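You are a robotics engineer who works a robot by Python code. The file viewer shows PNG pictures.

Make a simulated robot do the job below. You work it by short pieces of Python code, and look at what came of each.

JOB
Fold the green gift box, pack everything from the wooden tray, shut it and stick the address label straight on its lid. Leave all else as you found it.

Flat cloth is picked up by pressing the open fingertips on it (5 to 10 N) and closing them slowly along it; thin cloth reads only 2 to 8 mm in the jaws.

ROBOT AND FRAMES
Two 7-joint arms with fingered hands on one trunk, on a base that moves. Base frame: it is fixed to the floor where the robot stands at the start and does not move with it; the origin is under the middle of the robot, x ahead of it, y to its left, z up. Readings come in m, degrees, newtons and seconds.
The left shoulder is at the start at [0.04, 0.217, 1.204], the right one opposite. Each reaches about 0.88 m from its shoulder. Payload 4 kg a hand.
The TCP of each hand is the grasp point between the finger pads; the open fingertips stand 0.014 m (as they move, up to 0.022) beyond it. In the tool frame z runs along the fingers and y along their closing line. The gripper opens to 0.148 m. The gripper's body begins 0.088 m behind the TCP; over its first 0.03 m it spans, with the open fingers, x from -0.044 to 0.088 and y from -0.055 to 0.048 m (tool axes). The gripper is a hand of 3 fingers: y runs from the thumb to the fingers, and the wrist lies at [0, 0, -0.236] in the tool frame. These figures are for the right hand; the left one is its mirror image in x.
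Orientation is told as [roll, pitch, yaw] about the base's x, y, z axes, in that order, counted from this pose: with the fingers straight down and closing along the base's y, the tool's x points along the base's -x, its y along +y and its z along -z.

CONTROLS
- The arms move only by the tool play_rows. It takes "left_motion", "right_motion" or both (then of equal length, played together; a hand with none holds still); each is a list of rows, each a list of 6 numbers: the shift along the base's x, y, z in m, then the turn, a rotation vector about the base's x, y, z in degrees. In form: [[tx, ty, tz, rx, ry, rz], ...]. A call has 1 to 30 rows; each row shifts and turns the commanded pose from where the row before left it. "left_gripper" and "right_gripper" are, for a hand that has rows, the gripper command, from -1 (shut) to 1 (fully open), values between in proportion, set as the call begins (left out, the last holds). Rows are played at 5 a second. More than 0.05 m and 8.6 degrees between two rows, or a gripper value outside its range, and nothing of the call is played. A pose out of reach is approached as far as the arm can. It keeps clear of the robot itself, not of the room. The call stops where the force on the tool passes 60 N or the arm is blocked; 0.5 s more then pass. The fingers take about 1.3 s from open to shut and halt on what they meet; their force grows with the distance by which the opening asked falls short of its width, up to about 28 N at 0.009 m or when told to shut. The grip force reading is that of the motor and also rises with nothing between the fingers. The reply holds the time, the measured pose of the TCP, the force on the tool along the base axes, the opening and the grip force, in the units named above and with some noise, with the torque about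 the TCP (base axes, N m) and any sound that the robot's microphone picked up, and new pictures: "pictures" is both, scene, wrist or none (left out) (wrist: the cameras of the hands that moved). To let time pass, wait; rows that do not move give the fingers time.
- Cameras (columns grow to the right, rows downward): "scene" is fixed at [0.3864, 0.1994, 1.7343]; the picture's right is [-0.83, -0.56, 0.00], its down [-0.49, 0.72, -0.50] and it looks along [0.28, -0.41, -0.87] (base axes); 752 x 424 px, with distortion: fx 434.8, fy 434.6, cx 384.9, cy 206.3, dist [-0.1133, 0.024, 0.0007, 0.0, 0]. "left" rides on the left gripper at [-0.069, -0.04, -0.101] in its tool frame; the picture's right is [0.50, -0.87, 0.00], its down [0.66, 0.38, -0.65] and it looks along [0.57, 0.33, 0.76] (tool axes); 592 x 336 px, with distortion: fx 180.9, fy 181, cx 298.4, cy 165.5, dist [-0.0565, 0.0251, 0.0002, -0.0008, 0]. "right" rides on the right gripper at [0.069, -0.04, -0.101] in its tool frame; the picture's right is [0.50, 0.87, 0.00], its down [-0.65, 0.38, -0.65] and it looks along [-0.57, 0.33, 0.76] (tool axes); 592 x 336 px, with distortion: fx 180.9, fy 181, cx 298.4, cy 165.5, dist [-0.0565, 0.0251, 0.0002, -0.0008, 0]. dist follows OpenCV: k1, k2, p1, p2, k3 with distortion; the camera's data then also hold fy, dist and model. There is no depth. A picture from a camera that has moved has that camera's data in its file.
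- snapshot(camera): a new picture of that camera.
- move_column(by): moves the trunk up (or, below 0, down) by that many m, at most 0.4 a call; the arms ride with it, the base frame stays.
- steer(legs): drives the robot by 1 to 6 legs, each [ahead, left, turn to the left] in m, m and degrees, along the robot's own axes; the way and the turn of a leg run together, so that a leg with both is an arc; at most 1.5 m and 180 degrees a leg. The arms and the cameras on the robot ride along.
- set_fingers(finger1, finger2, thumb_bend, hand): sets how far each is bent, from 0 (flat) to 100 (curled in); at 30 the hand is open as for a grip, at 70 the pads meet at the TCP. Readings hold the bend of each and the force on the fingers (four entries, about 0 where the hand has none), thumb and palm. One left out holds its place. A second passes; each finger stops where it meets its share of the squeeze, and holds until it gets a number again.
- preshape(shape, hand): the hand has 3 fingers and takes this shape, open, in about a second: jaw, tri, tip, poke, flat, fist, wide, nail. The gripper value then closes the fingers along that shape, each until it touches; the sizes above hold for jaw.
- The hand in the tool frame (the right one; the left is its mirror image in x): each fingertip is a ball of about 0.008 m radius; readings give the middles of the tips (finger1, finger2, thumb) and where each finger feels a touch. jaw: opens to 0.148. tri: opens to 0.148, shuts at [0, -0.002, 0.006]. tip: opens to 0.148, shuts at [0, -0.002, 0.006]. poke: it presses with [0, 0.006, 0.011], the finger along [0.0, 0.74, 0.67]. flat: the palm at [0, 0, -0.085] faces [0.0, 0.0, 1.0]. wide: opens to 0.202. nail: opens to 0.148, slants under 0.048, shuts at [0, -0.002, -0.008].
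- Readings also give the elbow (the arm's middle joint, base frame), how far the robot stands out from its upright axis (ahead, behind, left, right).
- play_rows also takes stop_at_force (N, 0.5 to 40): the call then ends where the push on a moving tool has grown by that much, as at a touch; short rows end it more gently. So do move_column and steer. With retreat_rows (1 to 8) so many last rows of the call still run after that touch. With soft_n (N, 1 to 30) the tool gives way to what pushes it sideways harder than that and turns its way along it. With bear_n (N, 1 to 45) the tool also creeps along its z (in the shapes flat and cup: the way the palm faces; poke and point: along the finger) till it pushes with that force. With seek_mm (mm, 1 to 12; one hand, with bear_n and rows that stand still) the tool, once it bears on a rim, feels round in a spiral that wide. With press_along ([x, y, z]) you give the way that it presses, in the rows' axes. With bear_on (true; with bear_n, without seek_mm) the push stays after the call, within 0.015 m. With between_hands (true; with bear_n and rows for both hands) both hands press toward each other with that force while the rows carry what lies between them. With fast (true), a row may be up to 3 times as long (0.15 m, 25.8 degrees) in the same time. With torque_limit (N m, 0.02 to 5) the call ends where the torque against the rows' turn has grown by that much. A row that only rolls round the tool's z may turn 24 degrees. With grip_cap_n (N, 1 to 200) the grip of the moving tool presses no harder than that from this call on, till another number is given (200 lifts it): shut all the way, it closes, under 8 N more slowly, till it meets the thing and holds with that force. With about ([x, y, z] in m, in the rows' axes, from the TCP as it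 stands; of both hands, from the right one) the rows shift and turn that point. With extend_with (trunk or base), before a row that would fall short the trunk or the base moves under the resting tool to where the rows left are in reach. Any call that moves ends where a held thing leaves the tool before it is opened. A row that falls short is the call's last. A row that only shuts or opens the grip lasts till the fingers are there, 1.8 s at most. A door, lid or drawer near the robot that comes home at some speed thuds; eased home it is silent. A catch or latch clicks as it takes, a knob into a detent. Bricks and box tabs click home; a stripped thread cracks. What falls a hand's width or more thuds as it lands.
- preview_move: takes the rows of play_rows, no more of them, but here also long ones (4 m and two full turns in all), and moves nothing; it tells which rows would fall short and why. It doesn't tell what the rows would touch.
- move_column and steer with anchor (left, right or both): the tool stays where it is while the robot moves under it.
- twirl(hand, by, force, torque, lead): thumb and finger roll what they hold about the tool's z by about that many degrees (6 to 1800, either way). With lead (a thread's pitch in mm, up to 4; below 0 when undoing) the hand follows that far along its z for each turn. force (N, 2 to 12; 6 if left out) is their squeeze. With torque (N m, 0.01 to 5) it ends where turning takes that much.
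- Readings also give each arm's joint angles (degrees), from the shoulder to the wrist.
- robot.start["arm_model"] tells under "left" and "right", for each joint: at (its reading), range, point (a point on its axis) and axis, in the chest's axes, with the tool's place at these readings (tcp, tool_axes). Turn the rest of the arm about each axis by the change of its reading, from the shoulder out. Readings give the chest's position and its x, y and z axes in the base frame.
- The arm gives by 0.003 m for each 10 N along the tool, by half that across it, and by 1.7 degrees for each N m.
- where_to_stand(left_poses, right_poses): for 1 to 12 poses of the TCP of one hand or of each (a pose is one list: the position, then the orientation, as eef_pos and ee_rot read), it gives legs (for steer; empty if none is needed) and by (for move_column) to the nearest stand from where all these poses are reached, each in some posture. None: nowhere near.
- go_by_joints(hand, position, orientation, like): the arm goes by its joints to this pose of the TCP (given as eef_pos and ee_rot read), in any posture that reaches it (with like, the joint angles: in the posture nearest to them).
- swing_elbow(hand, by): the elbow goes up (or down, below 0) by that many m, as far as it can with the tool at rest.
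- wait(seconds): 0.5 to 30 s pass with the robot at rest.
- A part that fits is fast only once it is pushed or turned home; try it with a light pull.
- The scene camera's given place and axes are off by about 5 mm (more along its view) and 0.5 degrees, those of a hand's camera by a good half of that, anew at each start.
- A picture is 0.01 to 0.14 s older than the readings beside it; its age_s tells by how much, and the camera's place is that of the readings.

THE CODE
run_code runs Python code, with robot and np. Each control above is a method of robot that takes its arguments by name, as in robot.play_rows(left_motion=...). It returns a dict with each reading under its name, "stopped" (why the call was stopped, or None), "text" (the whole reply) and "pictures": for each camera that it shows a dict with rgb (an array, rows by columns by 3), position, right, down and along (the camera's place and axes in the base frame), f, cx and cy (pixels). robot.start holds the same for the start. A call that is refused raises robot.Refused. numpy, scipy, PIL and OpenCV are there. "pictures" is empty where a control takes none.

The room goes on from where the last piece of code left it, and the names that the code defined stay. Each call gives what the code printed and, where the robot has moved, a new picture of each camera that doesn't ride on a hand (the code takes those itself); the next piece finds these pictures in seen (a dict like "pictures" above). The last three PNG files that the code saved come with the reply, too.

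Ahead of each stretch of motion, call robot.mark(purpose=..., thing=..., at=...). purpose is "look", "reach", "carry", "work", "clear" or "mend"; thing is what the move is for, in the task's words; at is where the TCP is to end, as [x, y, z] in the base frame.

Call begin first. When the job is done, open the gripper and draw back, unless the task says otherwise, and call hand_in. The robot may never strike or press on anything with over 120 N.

Request:
begin()

```text
The code runs in /workdir/runs/start0.
time_s: 0.0
left_eef_pos: [0.4522, -0.0215, 1.0801]
left_ee_rot: [0.0, 0.1, 0.0]
left_wrist_force: [0.5, -0.4, -0.1]
left_ft_torque: [0.0, 0.02, 0.01]
left_finger_gap: 0.1479
left_grasp_force: 0.0
left_shape: jaw
left_bend: [30.0, 30.0, 30.0]
left_finger forces: [0.0, 0.1, 0.0, 0.0, 0.0, 0.1]
left_fingertips: [[-0.0711, 0.0412, 0.0051], [0.0707, 0.0407, 0.0062], [0.0004, -0.0821, 0.006]]
left_joint angles: [100.8, 10.4, -83.4, 94.8, -119.9, 120.4, -45.4]
left_elbow: [0.3961, 0.2518, 1.2777]
right_eef_pos: [0.3552, -0.4106, 1.0168]
right_ee_rot: [0.1, 0.1, 0.0]
right_wrist_force: [-0.3, -0.4, -0.2]
right_ft_torque: [-0.02, 0.01, -0.01]
right_finger_gap: 0.1479
right_grasp_force: 0.1
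right_shape: jaw
right_bend: [30.0, 30.0, 30.0]
right_finger forces: [0.0, 0.0, 0.0, 0.0, 0.0, 0.0]
right_fingertips: [[0.0708, 0.0417, 0.0064], [-0.0704, 0.0407, 0.0054], [-0.0002, -0.0818, 0.0059]]
right_joint angles: [-18.0, 123.2, 3.3, 122.7, -89.4, 70.2, 104.2]
right_elbow: [0.1327, -0.5207, 1.3875]
trunk travel left (down, up): [-0.375, 0.131]
robot x, y, heading: [-0.0018, -0.0006, -0.2]
stands out: [0.547, 0.276, 0.308, 0.605]
chest position: [0.0051, -0.0022, 1.2027]
chest axes: [[1.0, 0.0, -0.004], [0.0, 1.0, 0.0018], [0.004, -0.0018, 1.0]]
at 0 s; pictures: scene
```

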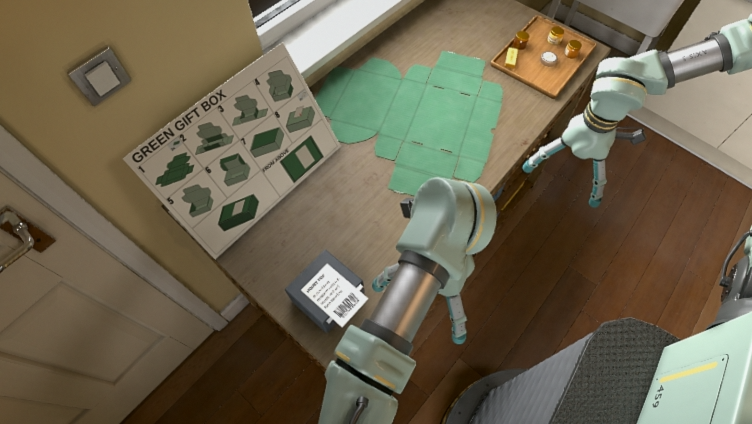

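```python
import numpy as np, cv2
from PIL import Image
print(robot.start.keys())
for k,v in robot.start.items():
    if k not in ('pictures','text'): print(k, v)
P={}
for c in ['scene','left','right']:
    r=robot.snapshot(camera=c)
    P[c]=r['pictures'][c]
    print(c,{k:v for k,v in P[c].items() if k!='rgb'})
def up(img,box,s,name):
    x0,y0,x1,y1=box
    im=Image.fromarray(img[y0:y1,x0:x1]).resize((int((x1-x0)*s),int((y1-y0)*s)),Image.LANCZOS)
    im.save(name)
up(P['scene']['rgb'],(290,0,630,220),4,'s.png')
up(P['left']['rgb'],(0,0,592,336),2,'l.png')
up(P['right']['rgb'],(0,0,592,336),2,'r.png')
```

```text
dict_keys(['stopped', 'text', 'time_s', 'left_eef_pos', 'left_ee_rot', 'left_wrist_force', 'left_ft_torque', 'left_finger_gap', 'left_grasp_force', 'left_shape', 'left_bend', 'left_finger forces', 'left_fingertips', 'left_joint angles', 'left_elbow', 'right_eef_pos', 'right_ee_rot', 'right_wrist_force', 'right_ft_torque', 'right_finger_gap', 'right_grasp_force', 'right_shape', 'right_bend', 'right_finger forces', 'right_fingertips', 'right_joint angles', 'right_elbow', 'trunk travel left (down, up)', 'robot x, y, heading', 'stands out', 'chest position', 'chest axes', 'pictures', 'arm_model'])
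stopped None
time_s 0.0
left_eef_pos [0.4522, -0.0215, 1.0801]
left_ee_rot [0.0, 0.1, 0.0]
left_wrist_force [0.5, -0.4, -0.1]
left_ft_torque [0.0, 0.02, 0.01]
left_finger_gap 0.1479
left_grasp_force 0.0
left_shape jaw
left_bend [30.0, 30.0, 30.0]
left_finger forces [0.0, 0.1, 0.0, 0.0, 0.0, 0.1]
left_fingertips [[-0.0711, 0.0412, 0.0051], [0.0707, 0.0407, 0.0062], [0.0004, -0.0821, 0.006]]
left_joint angles [100.8, 10.4, -83.4, 94.8, -119.9, 120.4, -45.4]
left_elbow [0.3961, 0.2518, 1.2777]
right_eef_pos [0.3552, -0.4106, 1.0168]
right_ee_rot [0.1, 0.1, 0.0]
right_wrist_force [-0.3, -0.4, -0.2]
right_ft_torque [-0.02, 0.01, -0.01]
right_finger_gap 0.1479
right_grasp_force 0.1
right_shape jaw
right_bend [30.0, 30.0, 30.0]
right_finger forces [0.0, 0.0, 0.0, 0.0, 0.0, 0.0]
right_fingertips [[0.0708, 0.0417, 0.0064], [-0.0704, 0.0407, 0.0054], [-0.0002, -0.0818, 0.0059]]
right_joint angles [-18.0, 123.2, 3.3, 122.7, -89.4, 70.2, 104.2]
right_elbow [0.1327, -0.5207, 1.3875]
trunk travel left (down, up) [-0.375, 0.131]
robot x, y, heading [-0.0018, -0.0006, -0.2]
stands out [0.547, 0.276, 0.308, 0.605]
chest position [0.0051, -0.0022, 1.2027]
chest axes [[1.0, 0.0, -0.004], [0.0, 1.0, 0.0018], [0.004, -0.0018, 1.0]]
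arm_model {'left': {'at': [100.85, 10.4, -83.4, 94.76, -119.87, 120.42, -45.41], 'range': [[-66.0, 170.0], [-23.0, 147.0], [-147.0, 147.0], [2.0, 144.0], [-164.0, 164.0], [-164.0, 164.0], [-172.0, 172.0]], 'point': [[0.0352, 0.1486, 0.0007], [0.0352, 0.2187, 0.0006], [0.141, 0.2386, 0.0212], [0.3924, 0.2555, 0.0739], [0.4282, 0.1706, 0.0917], [0.4421, -0.0161, 0.1168], [0.4424, -0.0163, 0.0618]], 'axis': [[0.0, -1.0, 0.0018], [-0.192, 0.0018, 0.9814], [-0.9653, -0.1809, -0.1886], [0.2111, -0.1148, -0.9707], [-0.0733, 0.9884, -0.1328], [0.6042, 0.6184, 0.5026], [-0.0069, 0.0029, 1.0]], 'slides': [False, False, False, False, False, False, False], 'tcp': [0.4437, -0.0168, -0.1188], 'tool_axes': [[-1.0, -0.0004, -0.0069], [-0.0004, 1.0, -0.0029], [0.0069, -0.0029, -1.0]]}, 'right': {'at': [-17.99, 123.19, 3.28, 122.66, -89.4, 70.18, 104.23], 'range': [[-66.0, 170.0], [-23.0, 147.0], [-147.0, 147.0], [2.0, 144.0], [-164.0, 164.0], [-164.0, 164.0], [-172.0, 172.0]], 'point': [[0.0352, -0.1442, 0.0012], [0.0352, -0.2144, 0.0014], [0.0535, -0.306, 0.0586], [0.1252, -0.5188, 0.1845], [0.2094, -0.497, 0.1491], [0.3458, -0.4069, 0.0546], [0.3462, -0.407, -0.0004]], 'axis': [[0.0, -1.0, 0.0018], [-0.9523, 0.0006, 0.3051], [0.167, -0.836, 0.5228], [0.2005, 0.5479, 0.8122], [0.7226, 0.4771, -0.5002], [-0.2096, 0.8385, -0.5029], [0.0068, -0.0016, -1.0]], 'slides': [False, False, False, False, False, False, False], 'tcp': [0.3474, -0.4073, -0.1811], 'tool_axes': [[-1.0, -0.0002, -0.0068], [-0.0002, 1.0, -0.0016], [0.0068, -0.0016, -1.0]]}}
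scene {'position': array([0.3864, 0.1994, 1.7343]), 'right': array([-0.8257, -0.5642,  0.    ]), 'down': array([-0.4897,  0.7167, -0.4966]), 'along': array([ 0.2801, -0.41  , -0.868 ]), 'f': 434.8, 'cx': 384.9, 'cy': 206.3, 'fy': 434.6, 'dist': array([-0.1133,  0.024 ,  0.0007,  0.    ,  0.    ]), 'model': 'radial', 'age_s': 0.096}
left {'position': array([ 0.5226, -0.0616,  1.1822]), 'right': array([-5.001e-01, -8.659e-01, -3.000e-04]), 'down': array([-0.6546,  0.378 ,  0.6547]), 'along': array([-0.5667,  0.3277, -0.7559]), 'f': 180.9, 'cx': 298.4, 'cy': 165.5, 'fy': 181.0, 'dist': array([-0.0565,  0.0251,  0.0002, -0.0008,  0.    ]), 'model': 'radial', 'age_s': 0.044}
right {'position': array([ 0.2878, -0.4501,  1.119 ]), 'right': array([-0.501 ,  0.8654,  0.0022]), 'down': array([0.6549, 0.3775, 0.6546]), 'along': array([ 0.5657,  0.3294, -0.756 ]), 'f': 180.9, 'cx': 298.4, 'cy': 165.5, 'fy': 181.0, 'dist': array([-0.0565,  0.0251,  0.0002, -0.0008,  0.    ]), 'model': 'radial', 'age_s': 0.04}
at 0 s; pictures: s.png, l.png, r.png
```

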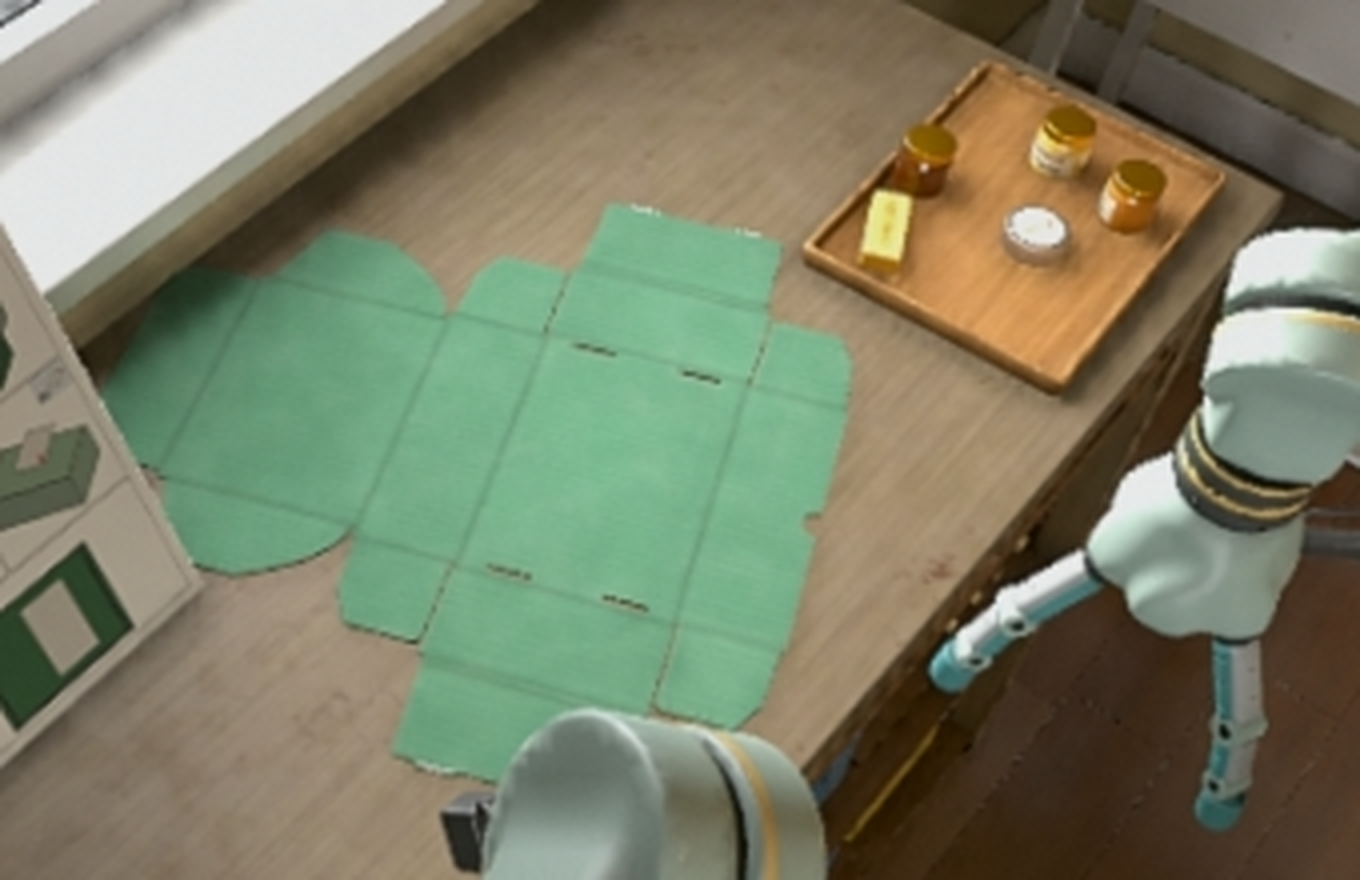

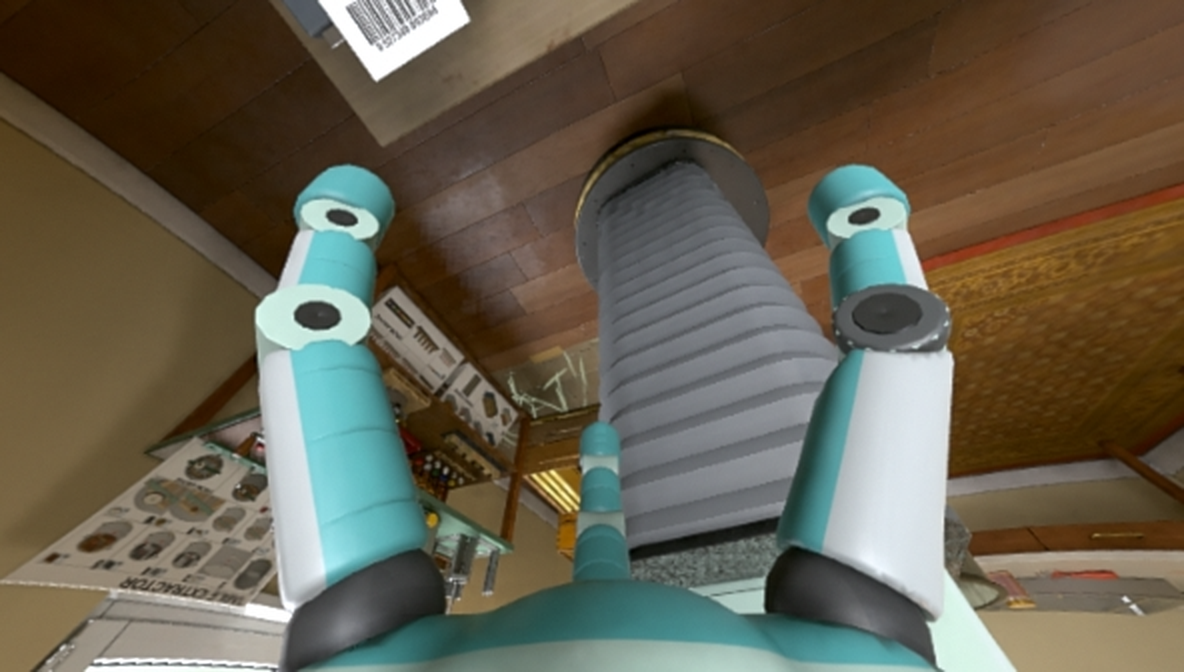

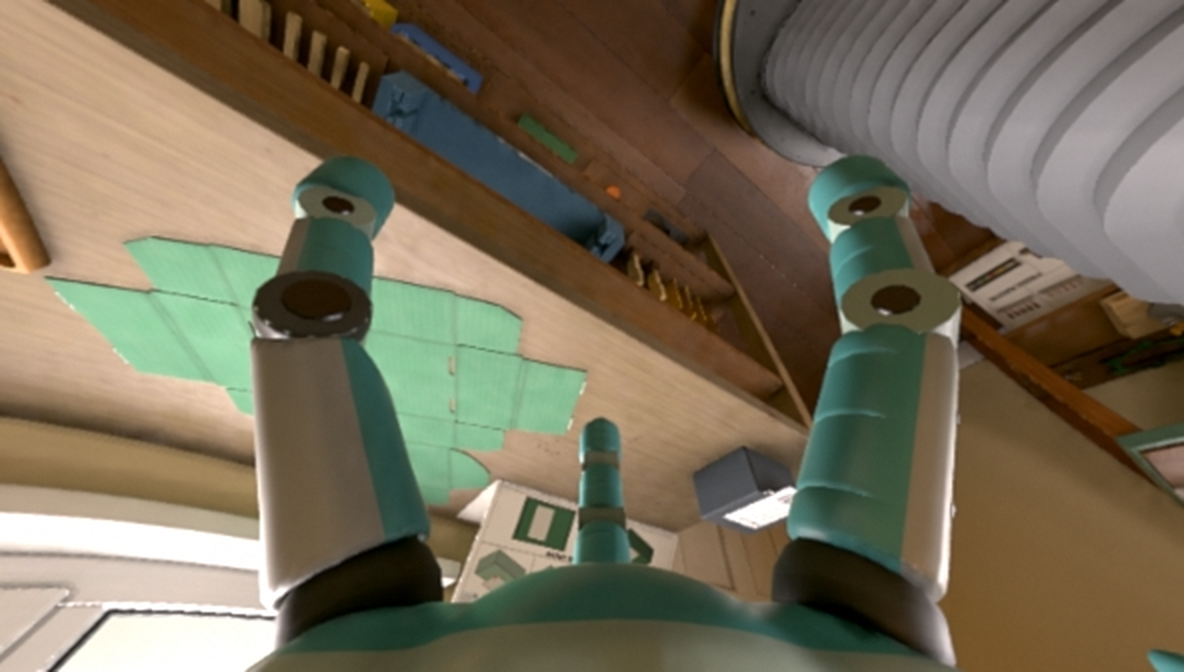

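```python
def avg(c,n=8):
    A=[robot.snapshot(camera=c)['pictures'][c] for i in range(n)]
    p=dict(A[-1]); p['rgb']=np.mean([a['rgb'].astype(float) for a in A],0).round().astype(np.uint8)
    return p
S0=avg('scene',12); R0=avg('right',8); L0=avg('left',8)
src=np.float32([[124,157],[284,43],[341,147],[216,260]])
dst=np.float32([[20,20],[1380,20],[1380,980],[20,980]])
H=cv2.getPerspectiveTransform(src,dst)
Image.fromarray(cv2.warpPerspective(S0['rgb'],H,(1400,1000),flags=cv2.INTER_CUBIC)).save('card.png')
up(S0['rgb'],(110,30,360,270),5,'card2.png')
up(S0['rgb'],(270,230,410,350),8,'lab.png')
```

```text
at 0 s; pictures: card.png, card2.png, lab.png
```

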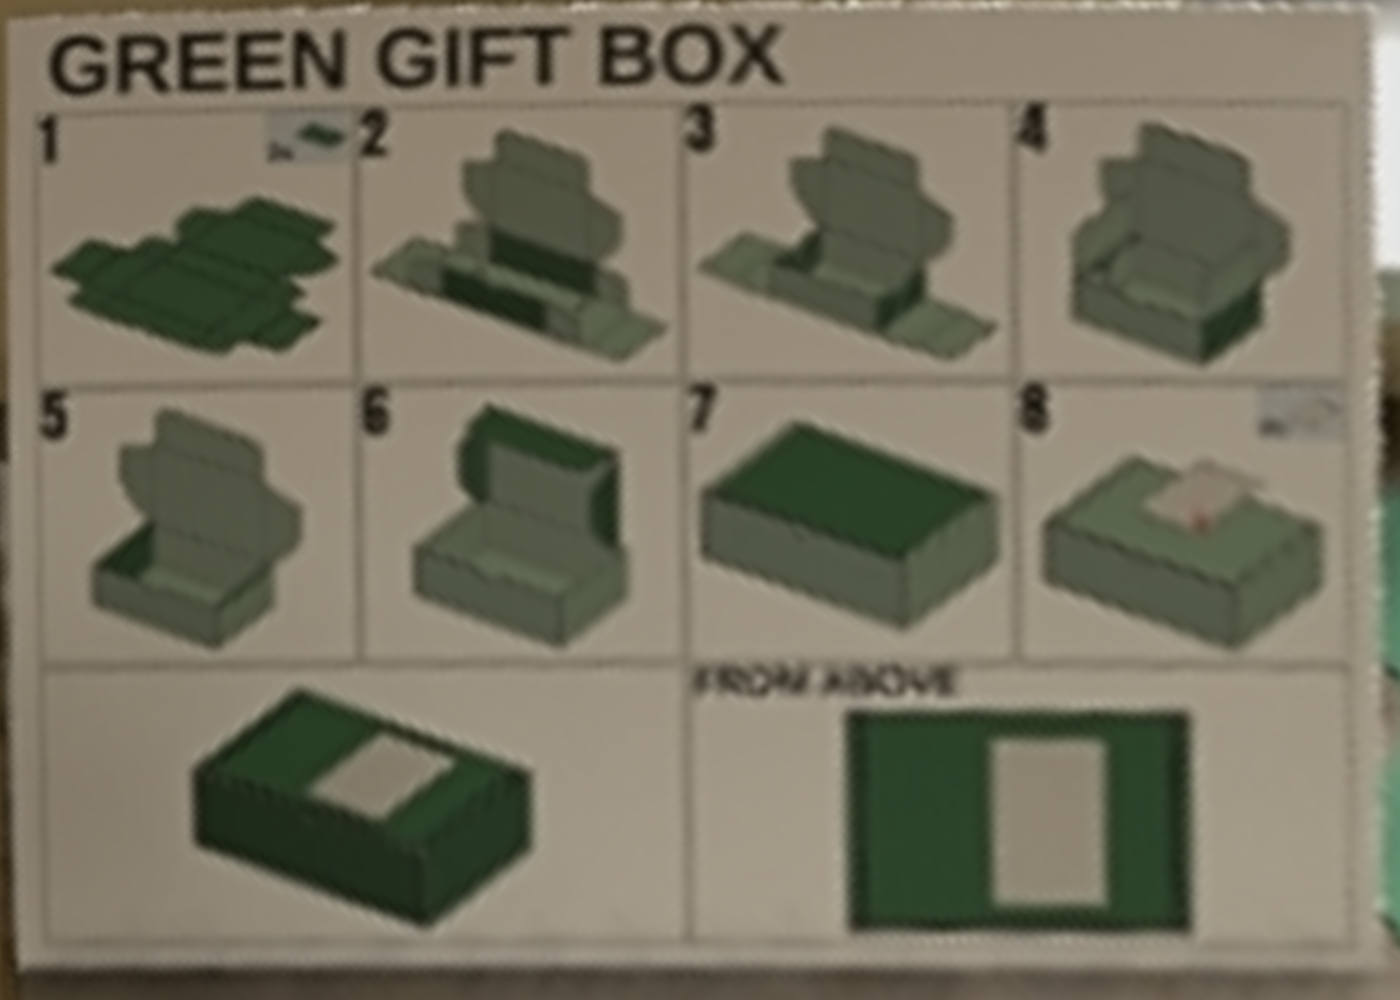

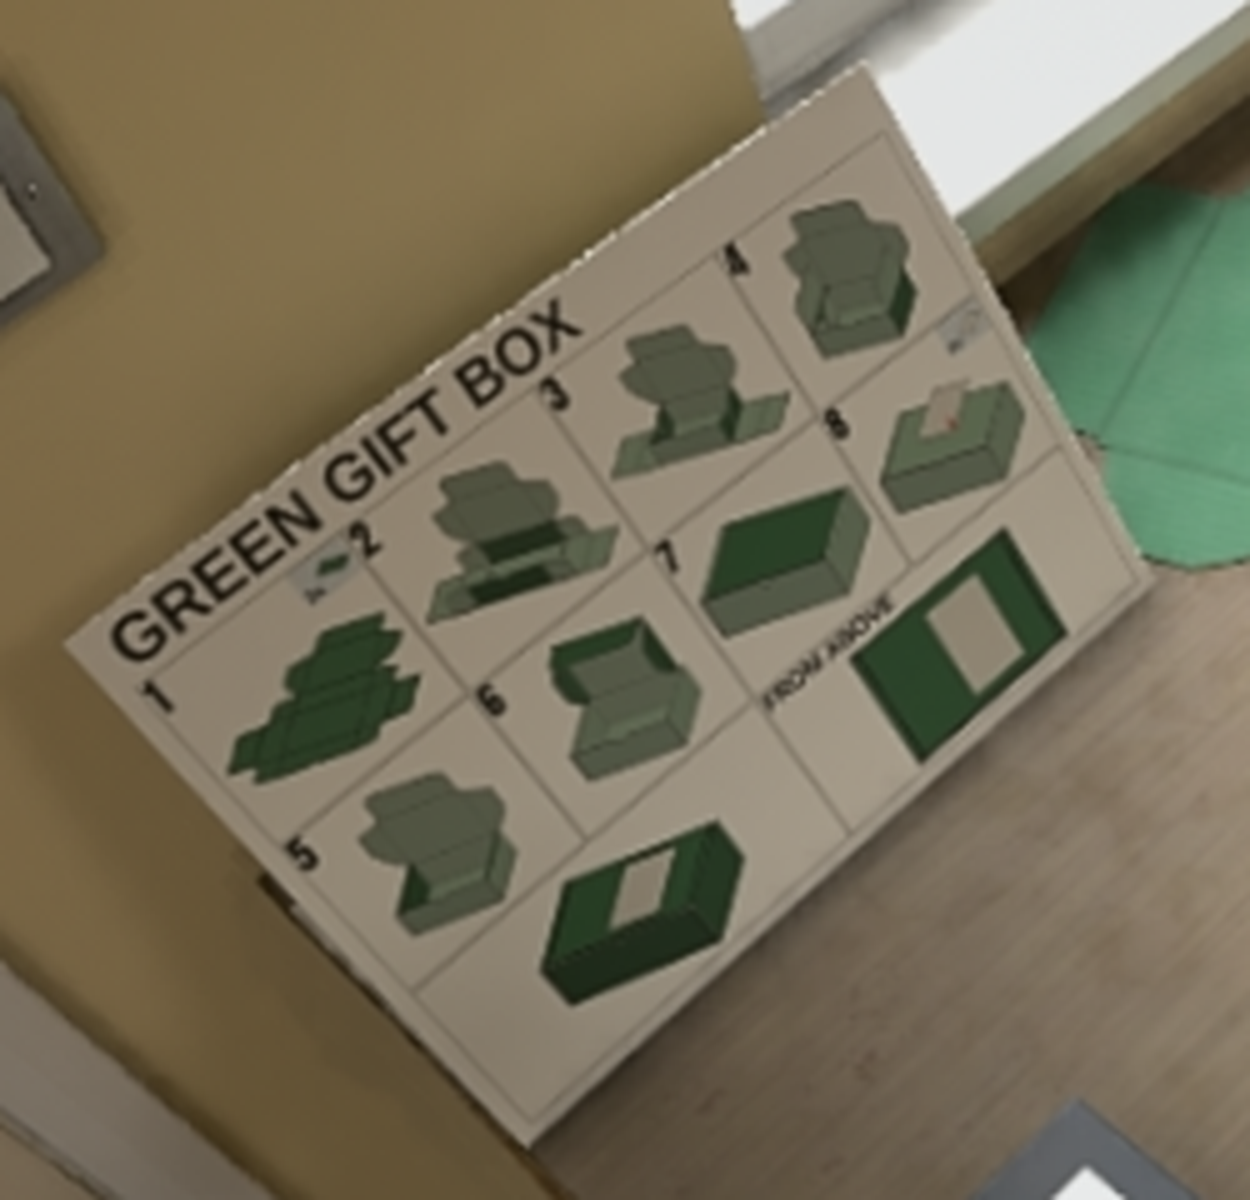

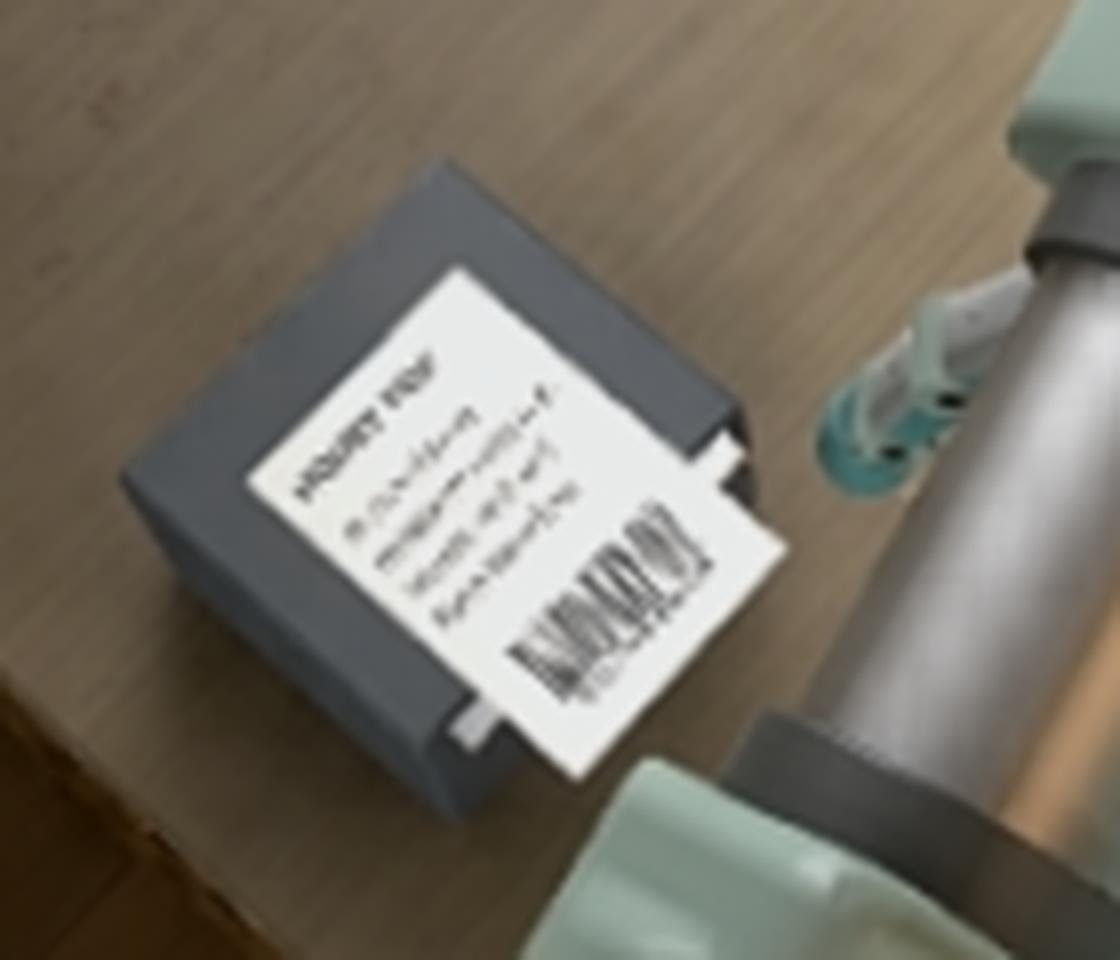

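```python
def Kmat(p): return np.array([[p['f'],0,p['cx']],[0,p.get('fy',p['f']),p['cy']],[0,0,1.]])
def Rcam(p): return np.array([p['right'],p['down'],p['along']],float)
def ray(p,uv):
    u=cv2.undistortPointsIter(np.array([[uv]],float),Kmat(p),np.array(p['dist'],float),None,None,(cv2.TERM_CRITERIA_COUNT|cv2.TERM_CRITERIA_EPS,100,1e-9))[0,0]
    d=Rcam(p).T@np.array([u[0],u[1],1.]); return d/np.linalg.norm(d)
def onz(p,uv,z):
    d=ray(p,uv); o=np.array(p['position']); return o+d*(z-o[2])/d[2]
def proj(p,X):
    X=np.atleast_2d(np.array(X,float)); Y=(X-np.array(p['position']))@Rcam(p).T
    x=Y[:,0]/Y[:,2]; y=Y[:,1]/Y[:,2]; k1,k2,p1,p2,k3=p['dist']; r2=x*x+y*y
    f=1+k1*r2+k2*r2*r2+k3*r2**3
    xd=x*f+2*p1*x*y+p2*(r2+2*x*x); yd=y*f+p1*(r2+2*y*y)+2*p2*x*y
    o=np.c_[p['f']*xd+p['cx'],p.get('fy',p['f'])*yd+p['cy']]
    o[Y[:,2]<=0.005]=np.nan
    return o
def tri(obs):
    A=np.zeros((3,3)); b=np.zeros(3)
    for p,uv in obs:
        d=ray(p,uv); M=np.eye(3)-np.outer(d,d); A+=M; b+=M@np.array(p['position'])
    X=np.linalg.solve(A,b)
    return X,[np.linalg.norm(np.cross(X-np.array(p['position']),ray(p,uv))) for p,uv in obs]
def s4(x,y): return (290+(x+.5)/4-.5,(y+.5)/4-.5)
def h2(x,y): return ((x+.5)/2-.5,(y+.5)/2-.5)
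for a,b in [((780,243),(46,278)),((768,320),(152,289)),((508,572),(452,405)),((626,603),(452,365)),((394,752),(570,433))]:
    print(tri([(S0,s4(*a)),(R0,h2(*b))]))
up(R0['rgb'],(0,90,320,270),4,'r.png')
```

```text
(array([ 0.71702515, -0.81710679,  0.82438147]), [np.float64(0.006689950912250685), np.float64(0.0066899509122506536)])
(array([ 0.68621954, -0.74056298,  0.8240511 ]), [np.float64(0.004713011158349825), np.float64(0.004713011158349679)])
(array([ 0.71409166, -0.42747372,  0.83038032]), [np.float64(0.005674050577486264), np.float64(0.005674050577486154)])
(array([ 0.63666179, -0.44783676,  0.83244886]), [np.float64(0.005924349788700387), np.float64(0.00592434978870048)])
(array([ 0.69333362, -0.26703022,  0.8331966 ]), [np.float64(0.008580286669442288), np.float64(0.008580286669442282)])
at 0 s; pictures: r.png
```

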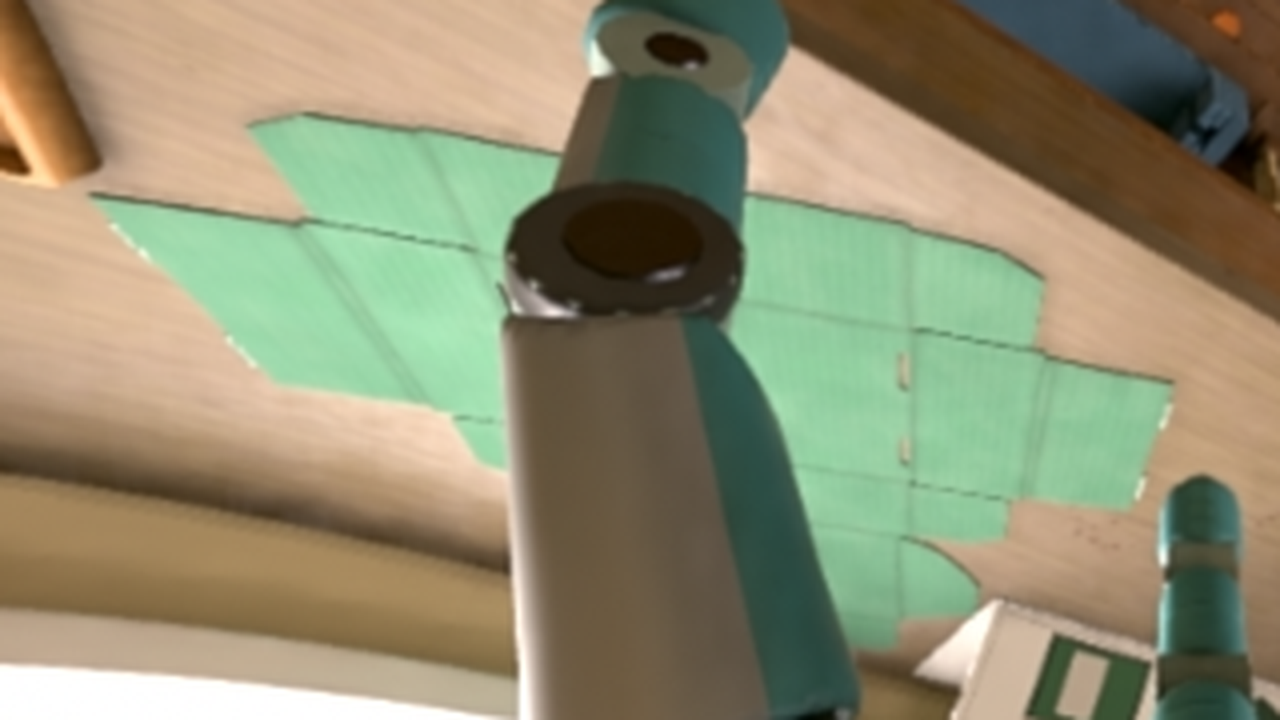

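```python
def ortho(p,z,xr,yr,res=0.001,grid=0.05,name=None,T=None):
    # image up = +x, left = +y  (T: optional 4x4 frame)
    xs=np.arange(xr[1],xr[0],-res); ys=np.arange(yr[1],yr[0],-res)
    X,Y=np.meshgrid(xs,ys,indexing='ij')
    W=np.c_[X.ravel(),Y.ravel(),np.full(X.size,z)]
    if T is not None: W=W@T[:3,:3].T+T[:3,3]
    uv=np.nan_to_num(proj(p,W),nan=-10).astype(np.float32).reshape(X.shape+(2,))
    im=cv2.remap(p['rgb'],uv[...,0],uv[...,1],cv2.INTER_CUBIC)
    im=np.ascontiguousarray(im)
    if grid:
        ov=im.copy()
        for x in np.arange(np.ceil(xr[0]/grid)*grid,xr[1],grid):
            r=int(round((xr[1]-x)/res)); cv2.line(ov,(0,r),(im.shape[1],r),(255,255,0),1); cv2.putText(im,'%.2f'%x,(2,r-2),0,0.45,(255,0,0),1); cv2.putText(ov,'%.2f'%x,(2,r-2),0,0.45,(255,0,0),1)
        for y in np.arange(np.ceil(yr[0]/grid)*grid,yr[1],grid):
            c=int(round((yr[1]-y)/res)); cv2.line(ov,(c,0),(c,im.shape[0]),(255,255,0),1); cv2.putText(im,'%.2f'%y,(c+2,12),0,0.45,(255,0,0),1); cv2.putText(ov,'%.2f'%y,(c+2,12),0,0.45,(255,0,0),1)
        im=cv2.addWeighted(im,0.75,ov,0.25,0)
    if name: Image.fromarray(im).save(name)
    return im
ortho(S0,0.83,(0.35,1.25),(-1.3,0.3),0.001,0.1,'o1.png')
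ortho(S0,0.83,(0.48,1.12),(-0.88,-0.18),0.0006,0.05,'o2.png');
```

```text
at 0 s; pictures: o1.png, o2.png
```

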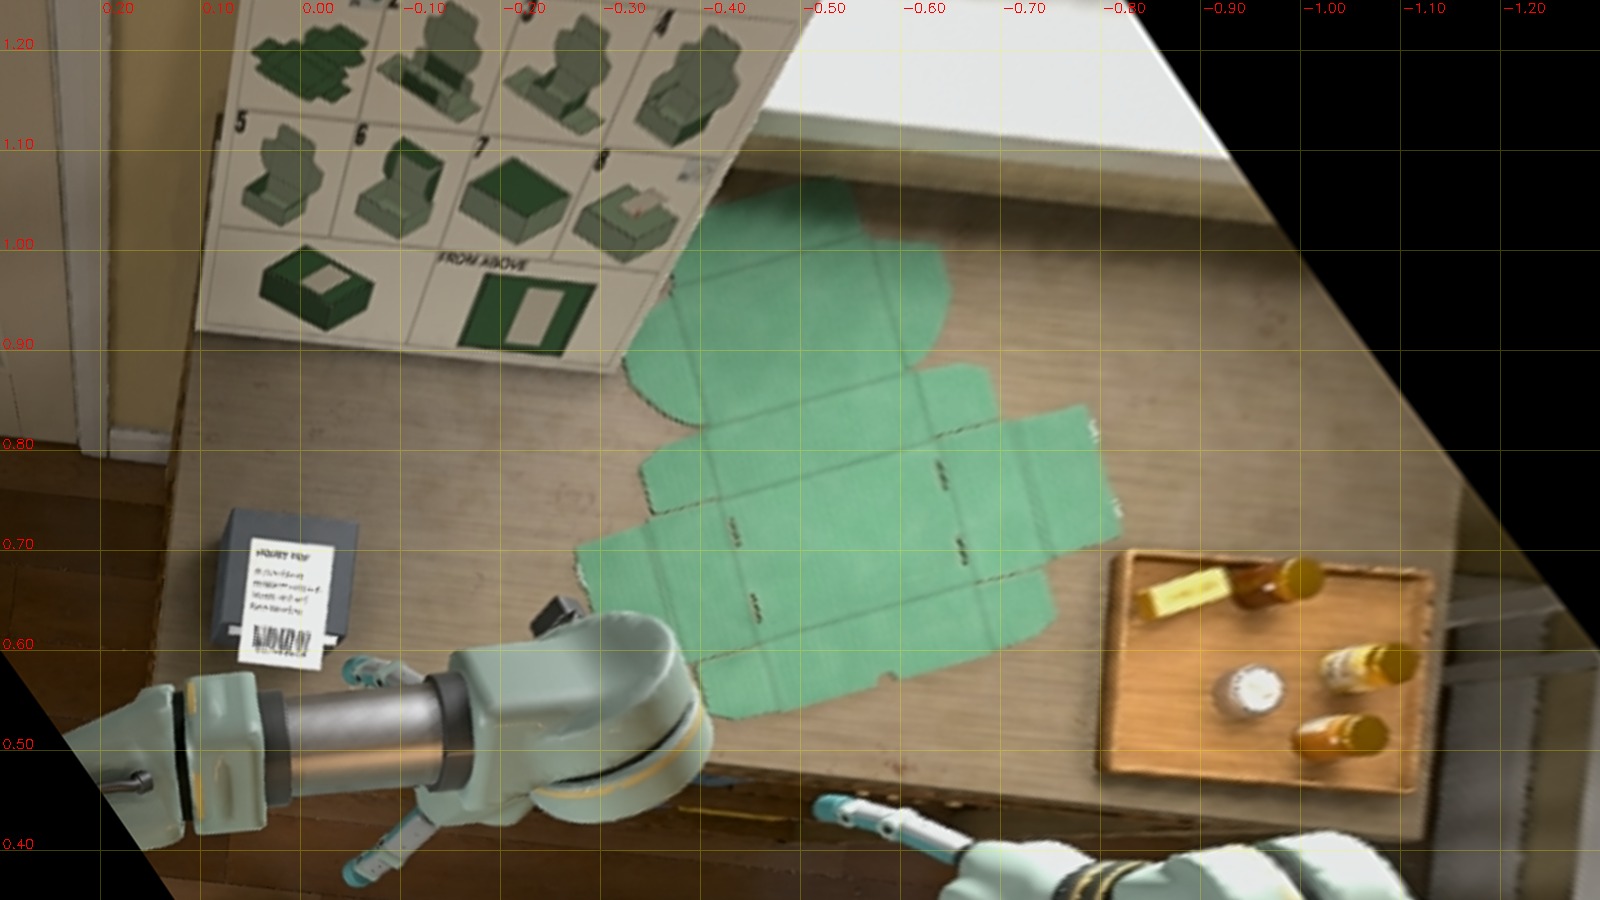

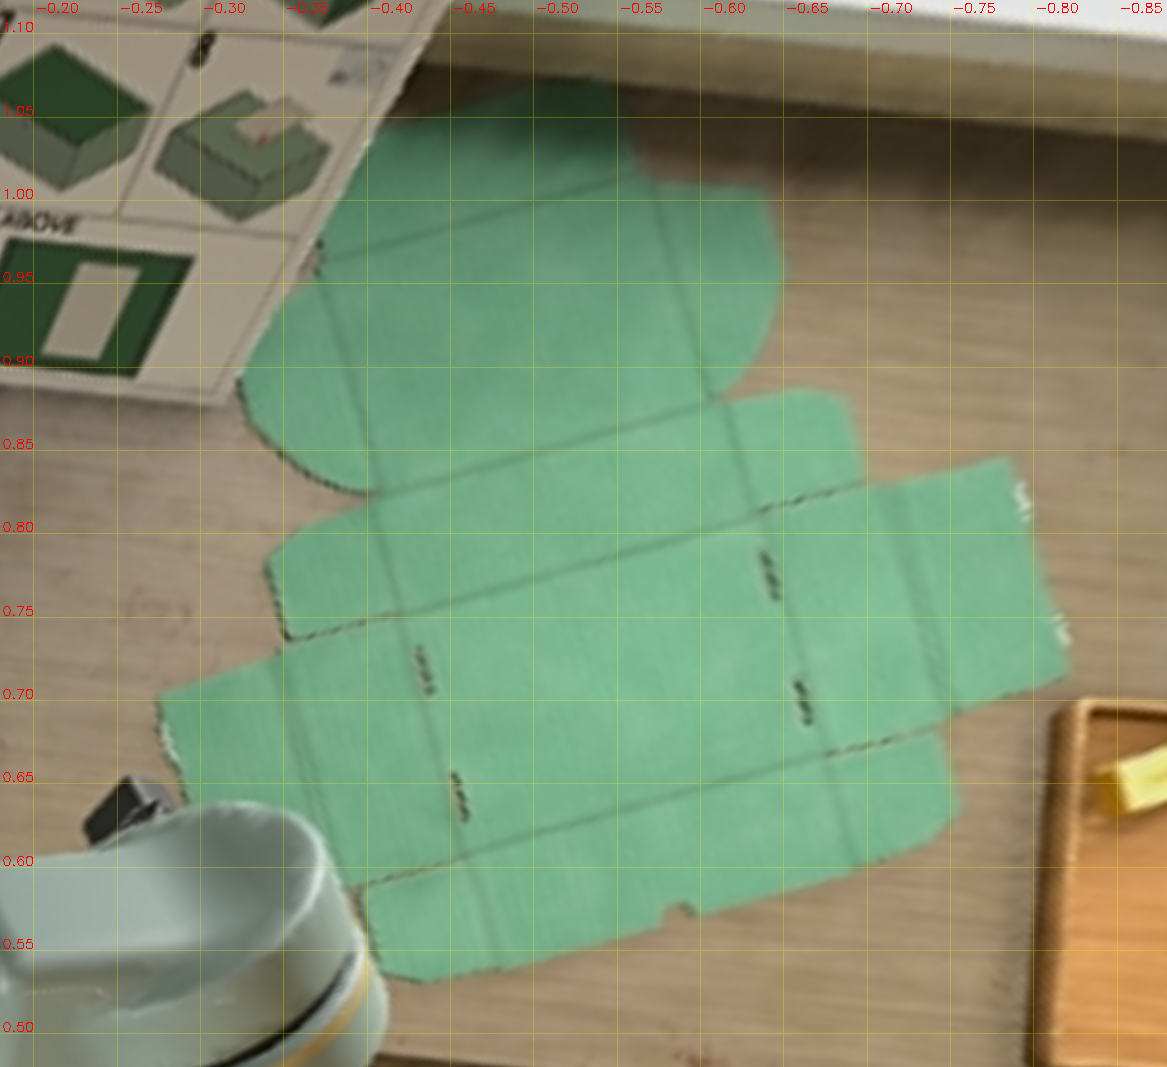

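```python
from scipy.spatial.transform import Rotation as Rot
def frame(x,y,yaw,z=0.83):
    T=np.eye(4); T[:3,:3]=Rot.from_euler('z',yaw,degrees=True).as_matrix(); T[:3,3]=[x,y,z]; return T
B=frame(0.710,-0.548,15.5)
S0=avg('scene',24)
ortho(S0,0,(-0.18,0.38),(-0.3,0.3),0.0005,0.025,'o1.png',B)
ortho(R0,0,(-0.18,0.38),(-0.3,0.3),0.0005,0.025,'o2.png',B);
up(S0['rgb'],(300,40,520,200),7,'s.png')
```

```text
at 0 s; pictures: o1.png, o2.png, s.png
```

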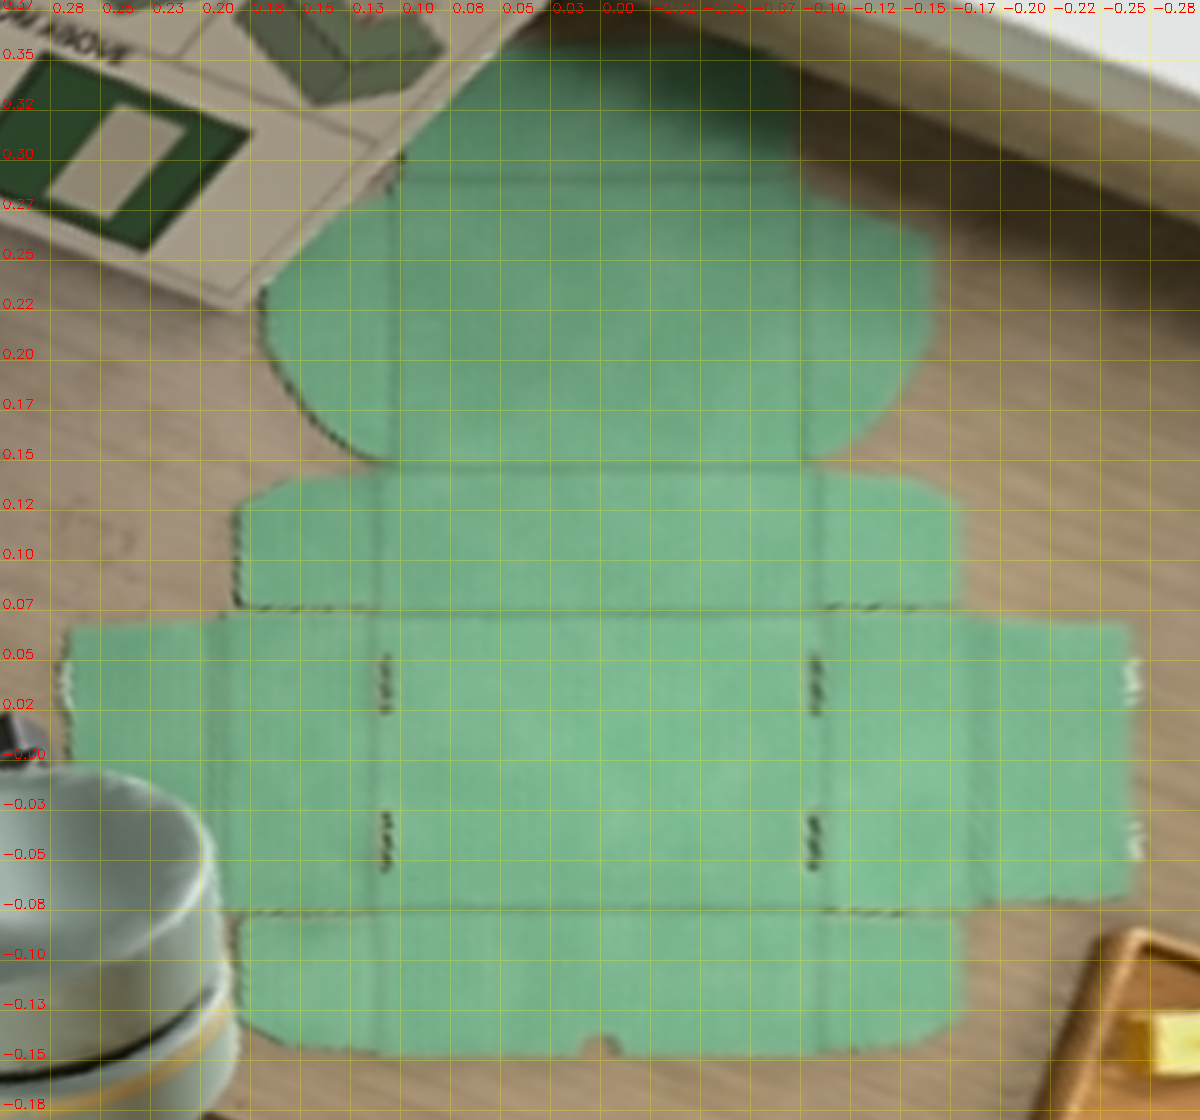

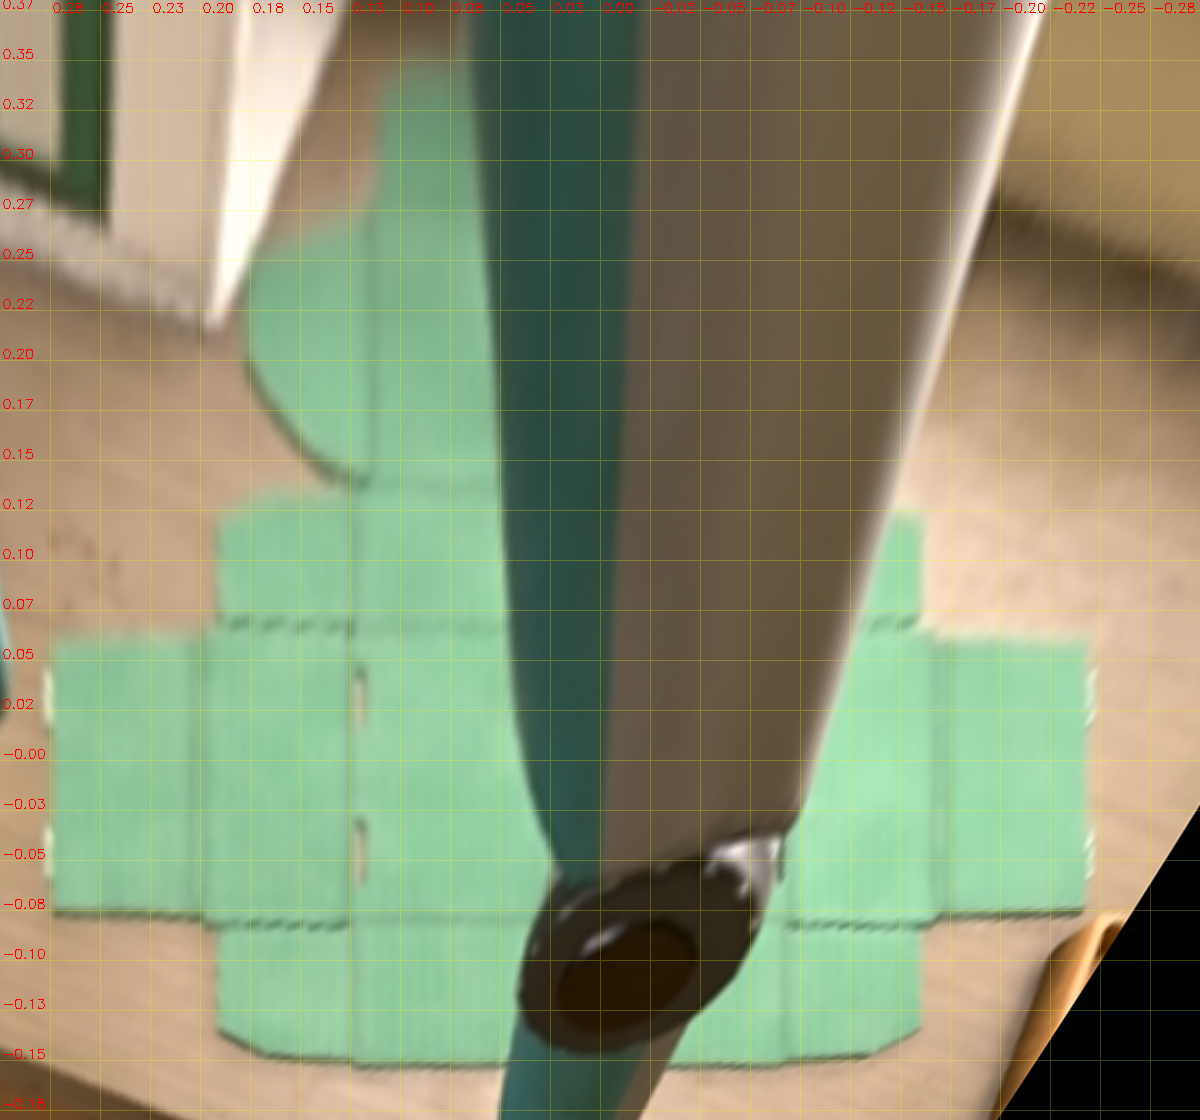

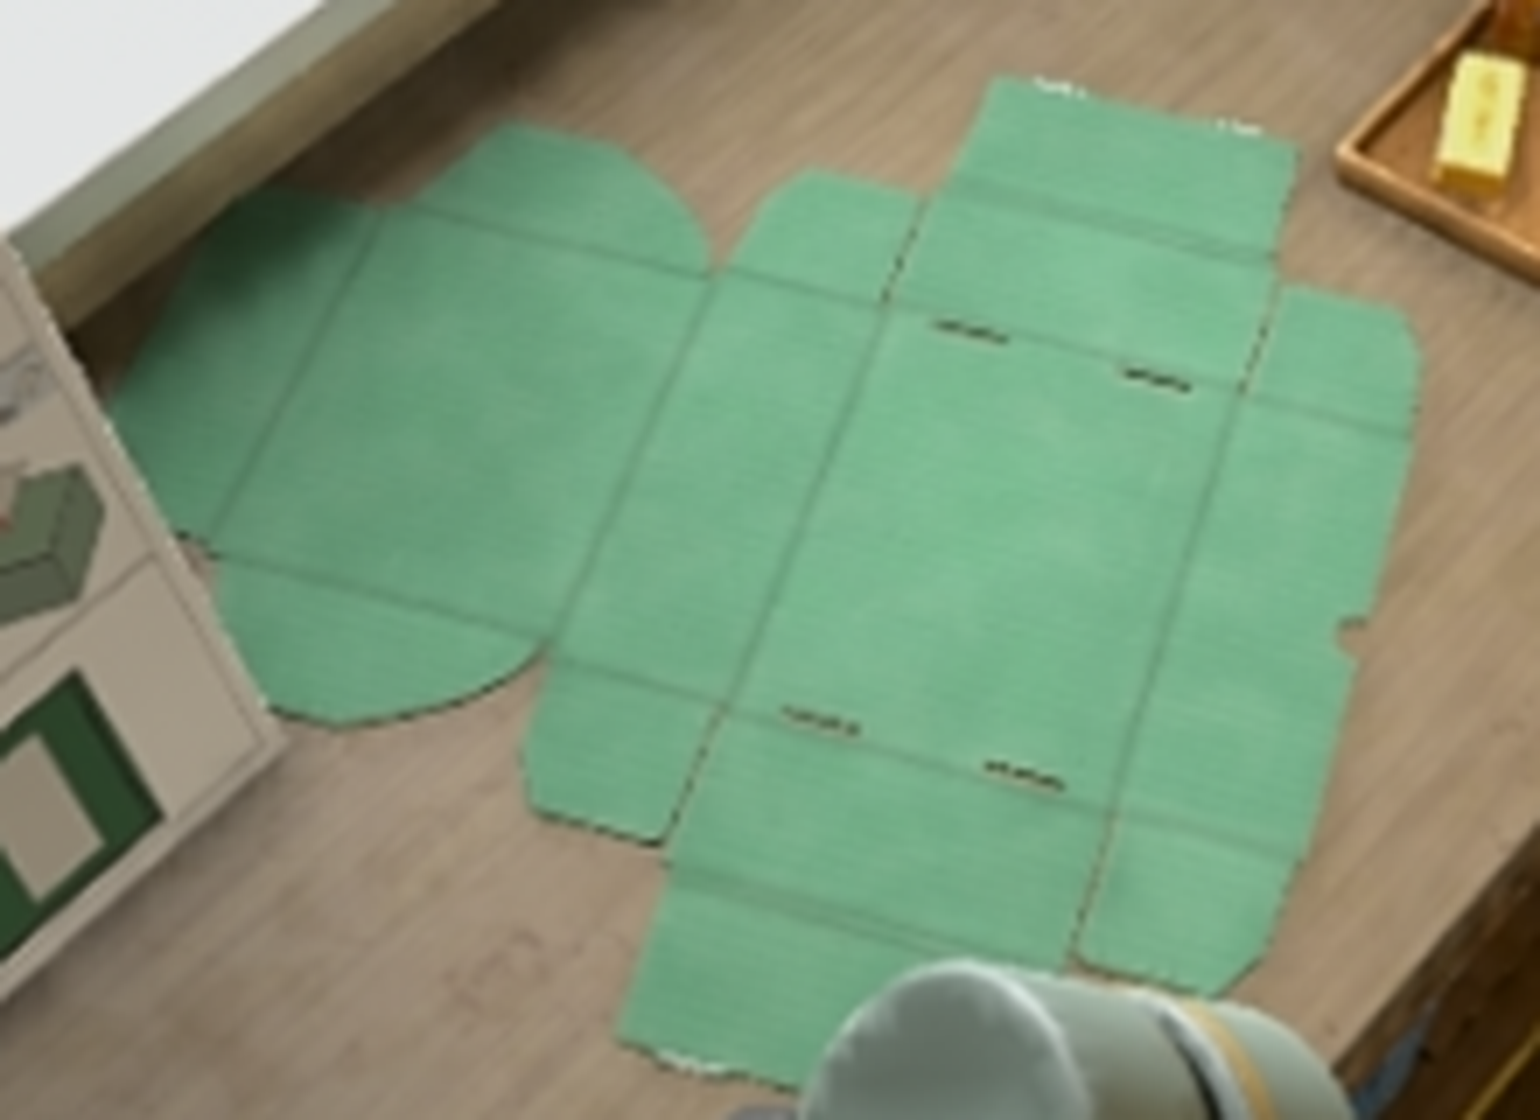

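```python
camR=dict(R0); camR.update(position=np.array([0.069,-0.04,-0.101]),right=np.array([0.5,0.866,0]),down=np.array([-0.655,0.378,-0.6547]),along=np.array([-0.567,0.327,0.756]))
def onx(p,uv,x):
    d=ray(p,uv); o=np.array(p['position']); return o+d*(x-o[0])/d[0]
for nm,uv,x in [('tiptop',(345,157),0.0),('tipL',(294,195),0),('tipR',(393,190),0),('j3',(337,204),0.009),('j2',(316,298),0.011),('j2L',(252,305),0.011),('j2R',(371,300),0.011),('l1a',(252,345),0.009),('l1b',(370,350),0),('l1c',(263,600),0.009),('l1d',(428,530),0),('j1',(360,610),0.0)]:
    print(nm,onx(camR,h2(*uv),x).round(4))
print(proj(camR,[[0,-0.082,0.006],[0.071,0.041,0.006],[-0.071,0.041,0.006]])*2)
up(S0['rgb'],(510,30,680,220),6,'s.png')
up(S0['rgb'],(350,160,520,360),6,'l.png')
import inspect
print([m for m in dir(robot) if not m.startswith('_')])
```

```text
tiptop [ 0.     -0.0953  0.0232]
tipL [ 0.     -0.0926 -0.0073]
tipR [ 0.     -0.0776  0.0173]
j3 [ 0.009  -0.0785 -0.0158]
j2 [ 0.011  -0.0656 -0.0485]
j2L [ 0.011  -0.0718 -0.0547]
j2R [ 0.011  -0.0581 -0.0439]
l1a [ 0.009  -0.0682 -0.0605]
l1b [ 0.     -0.0555 -0.0469]
l1c [ 0.009 -0.048 -0.091]
l1d [ 0.     -0.0327 -0.0781]
j1 [ 0.     -0.038  -0.0895]
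[[361.09167211 195.59231854]
 [832.61197209 195.82155302]
 [597.05899419 431.89105016]]
['Refused', 'start']
at 0 s; pictures: s.png, l.png
```

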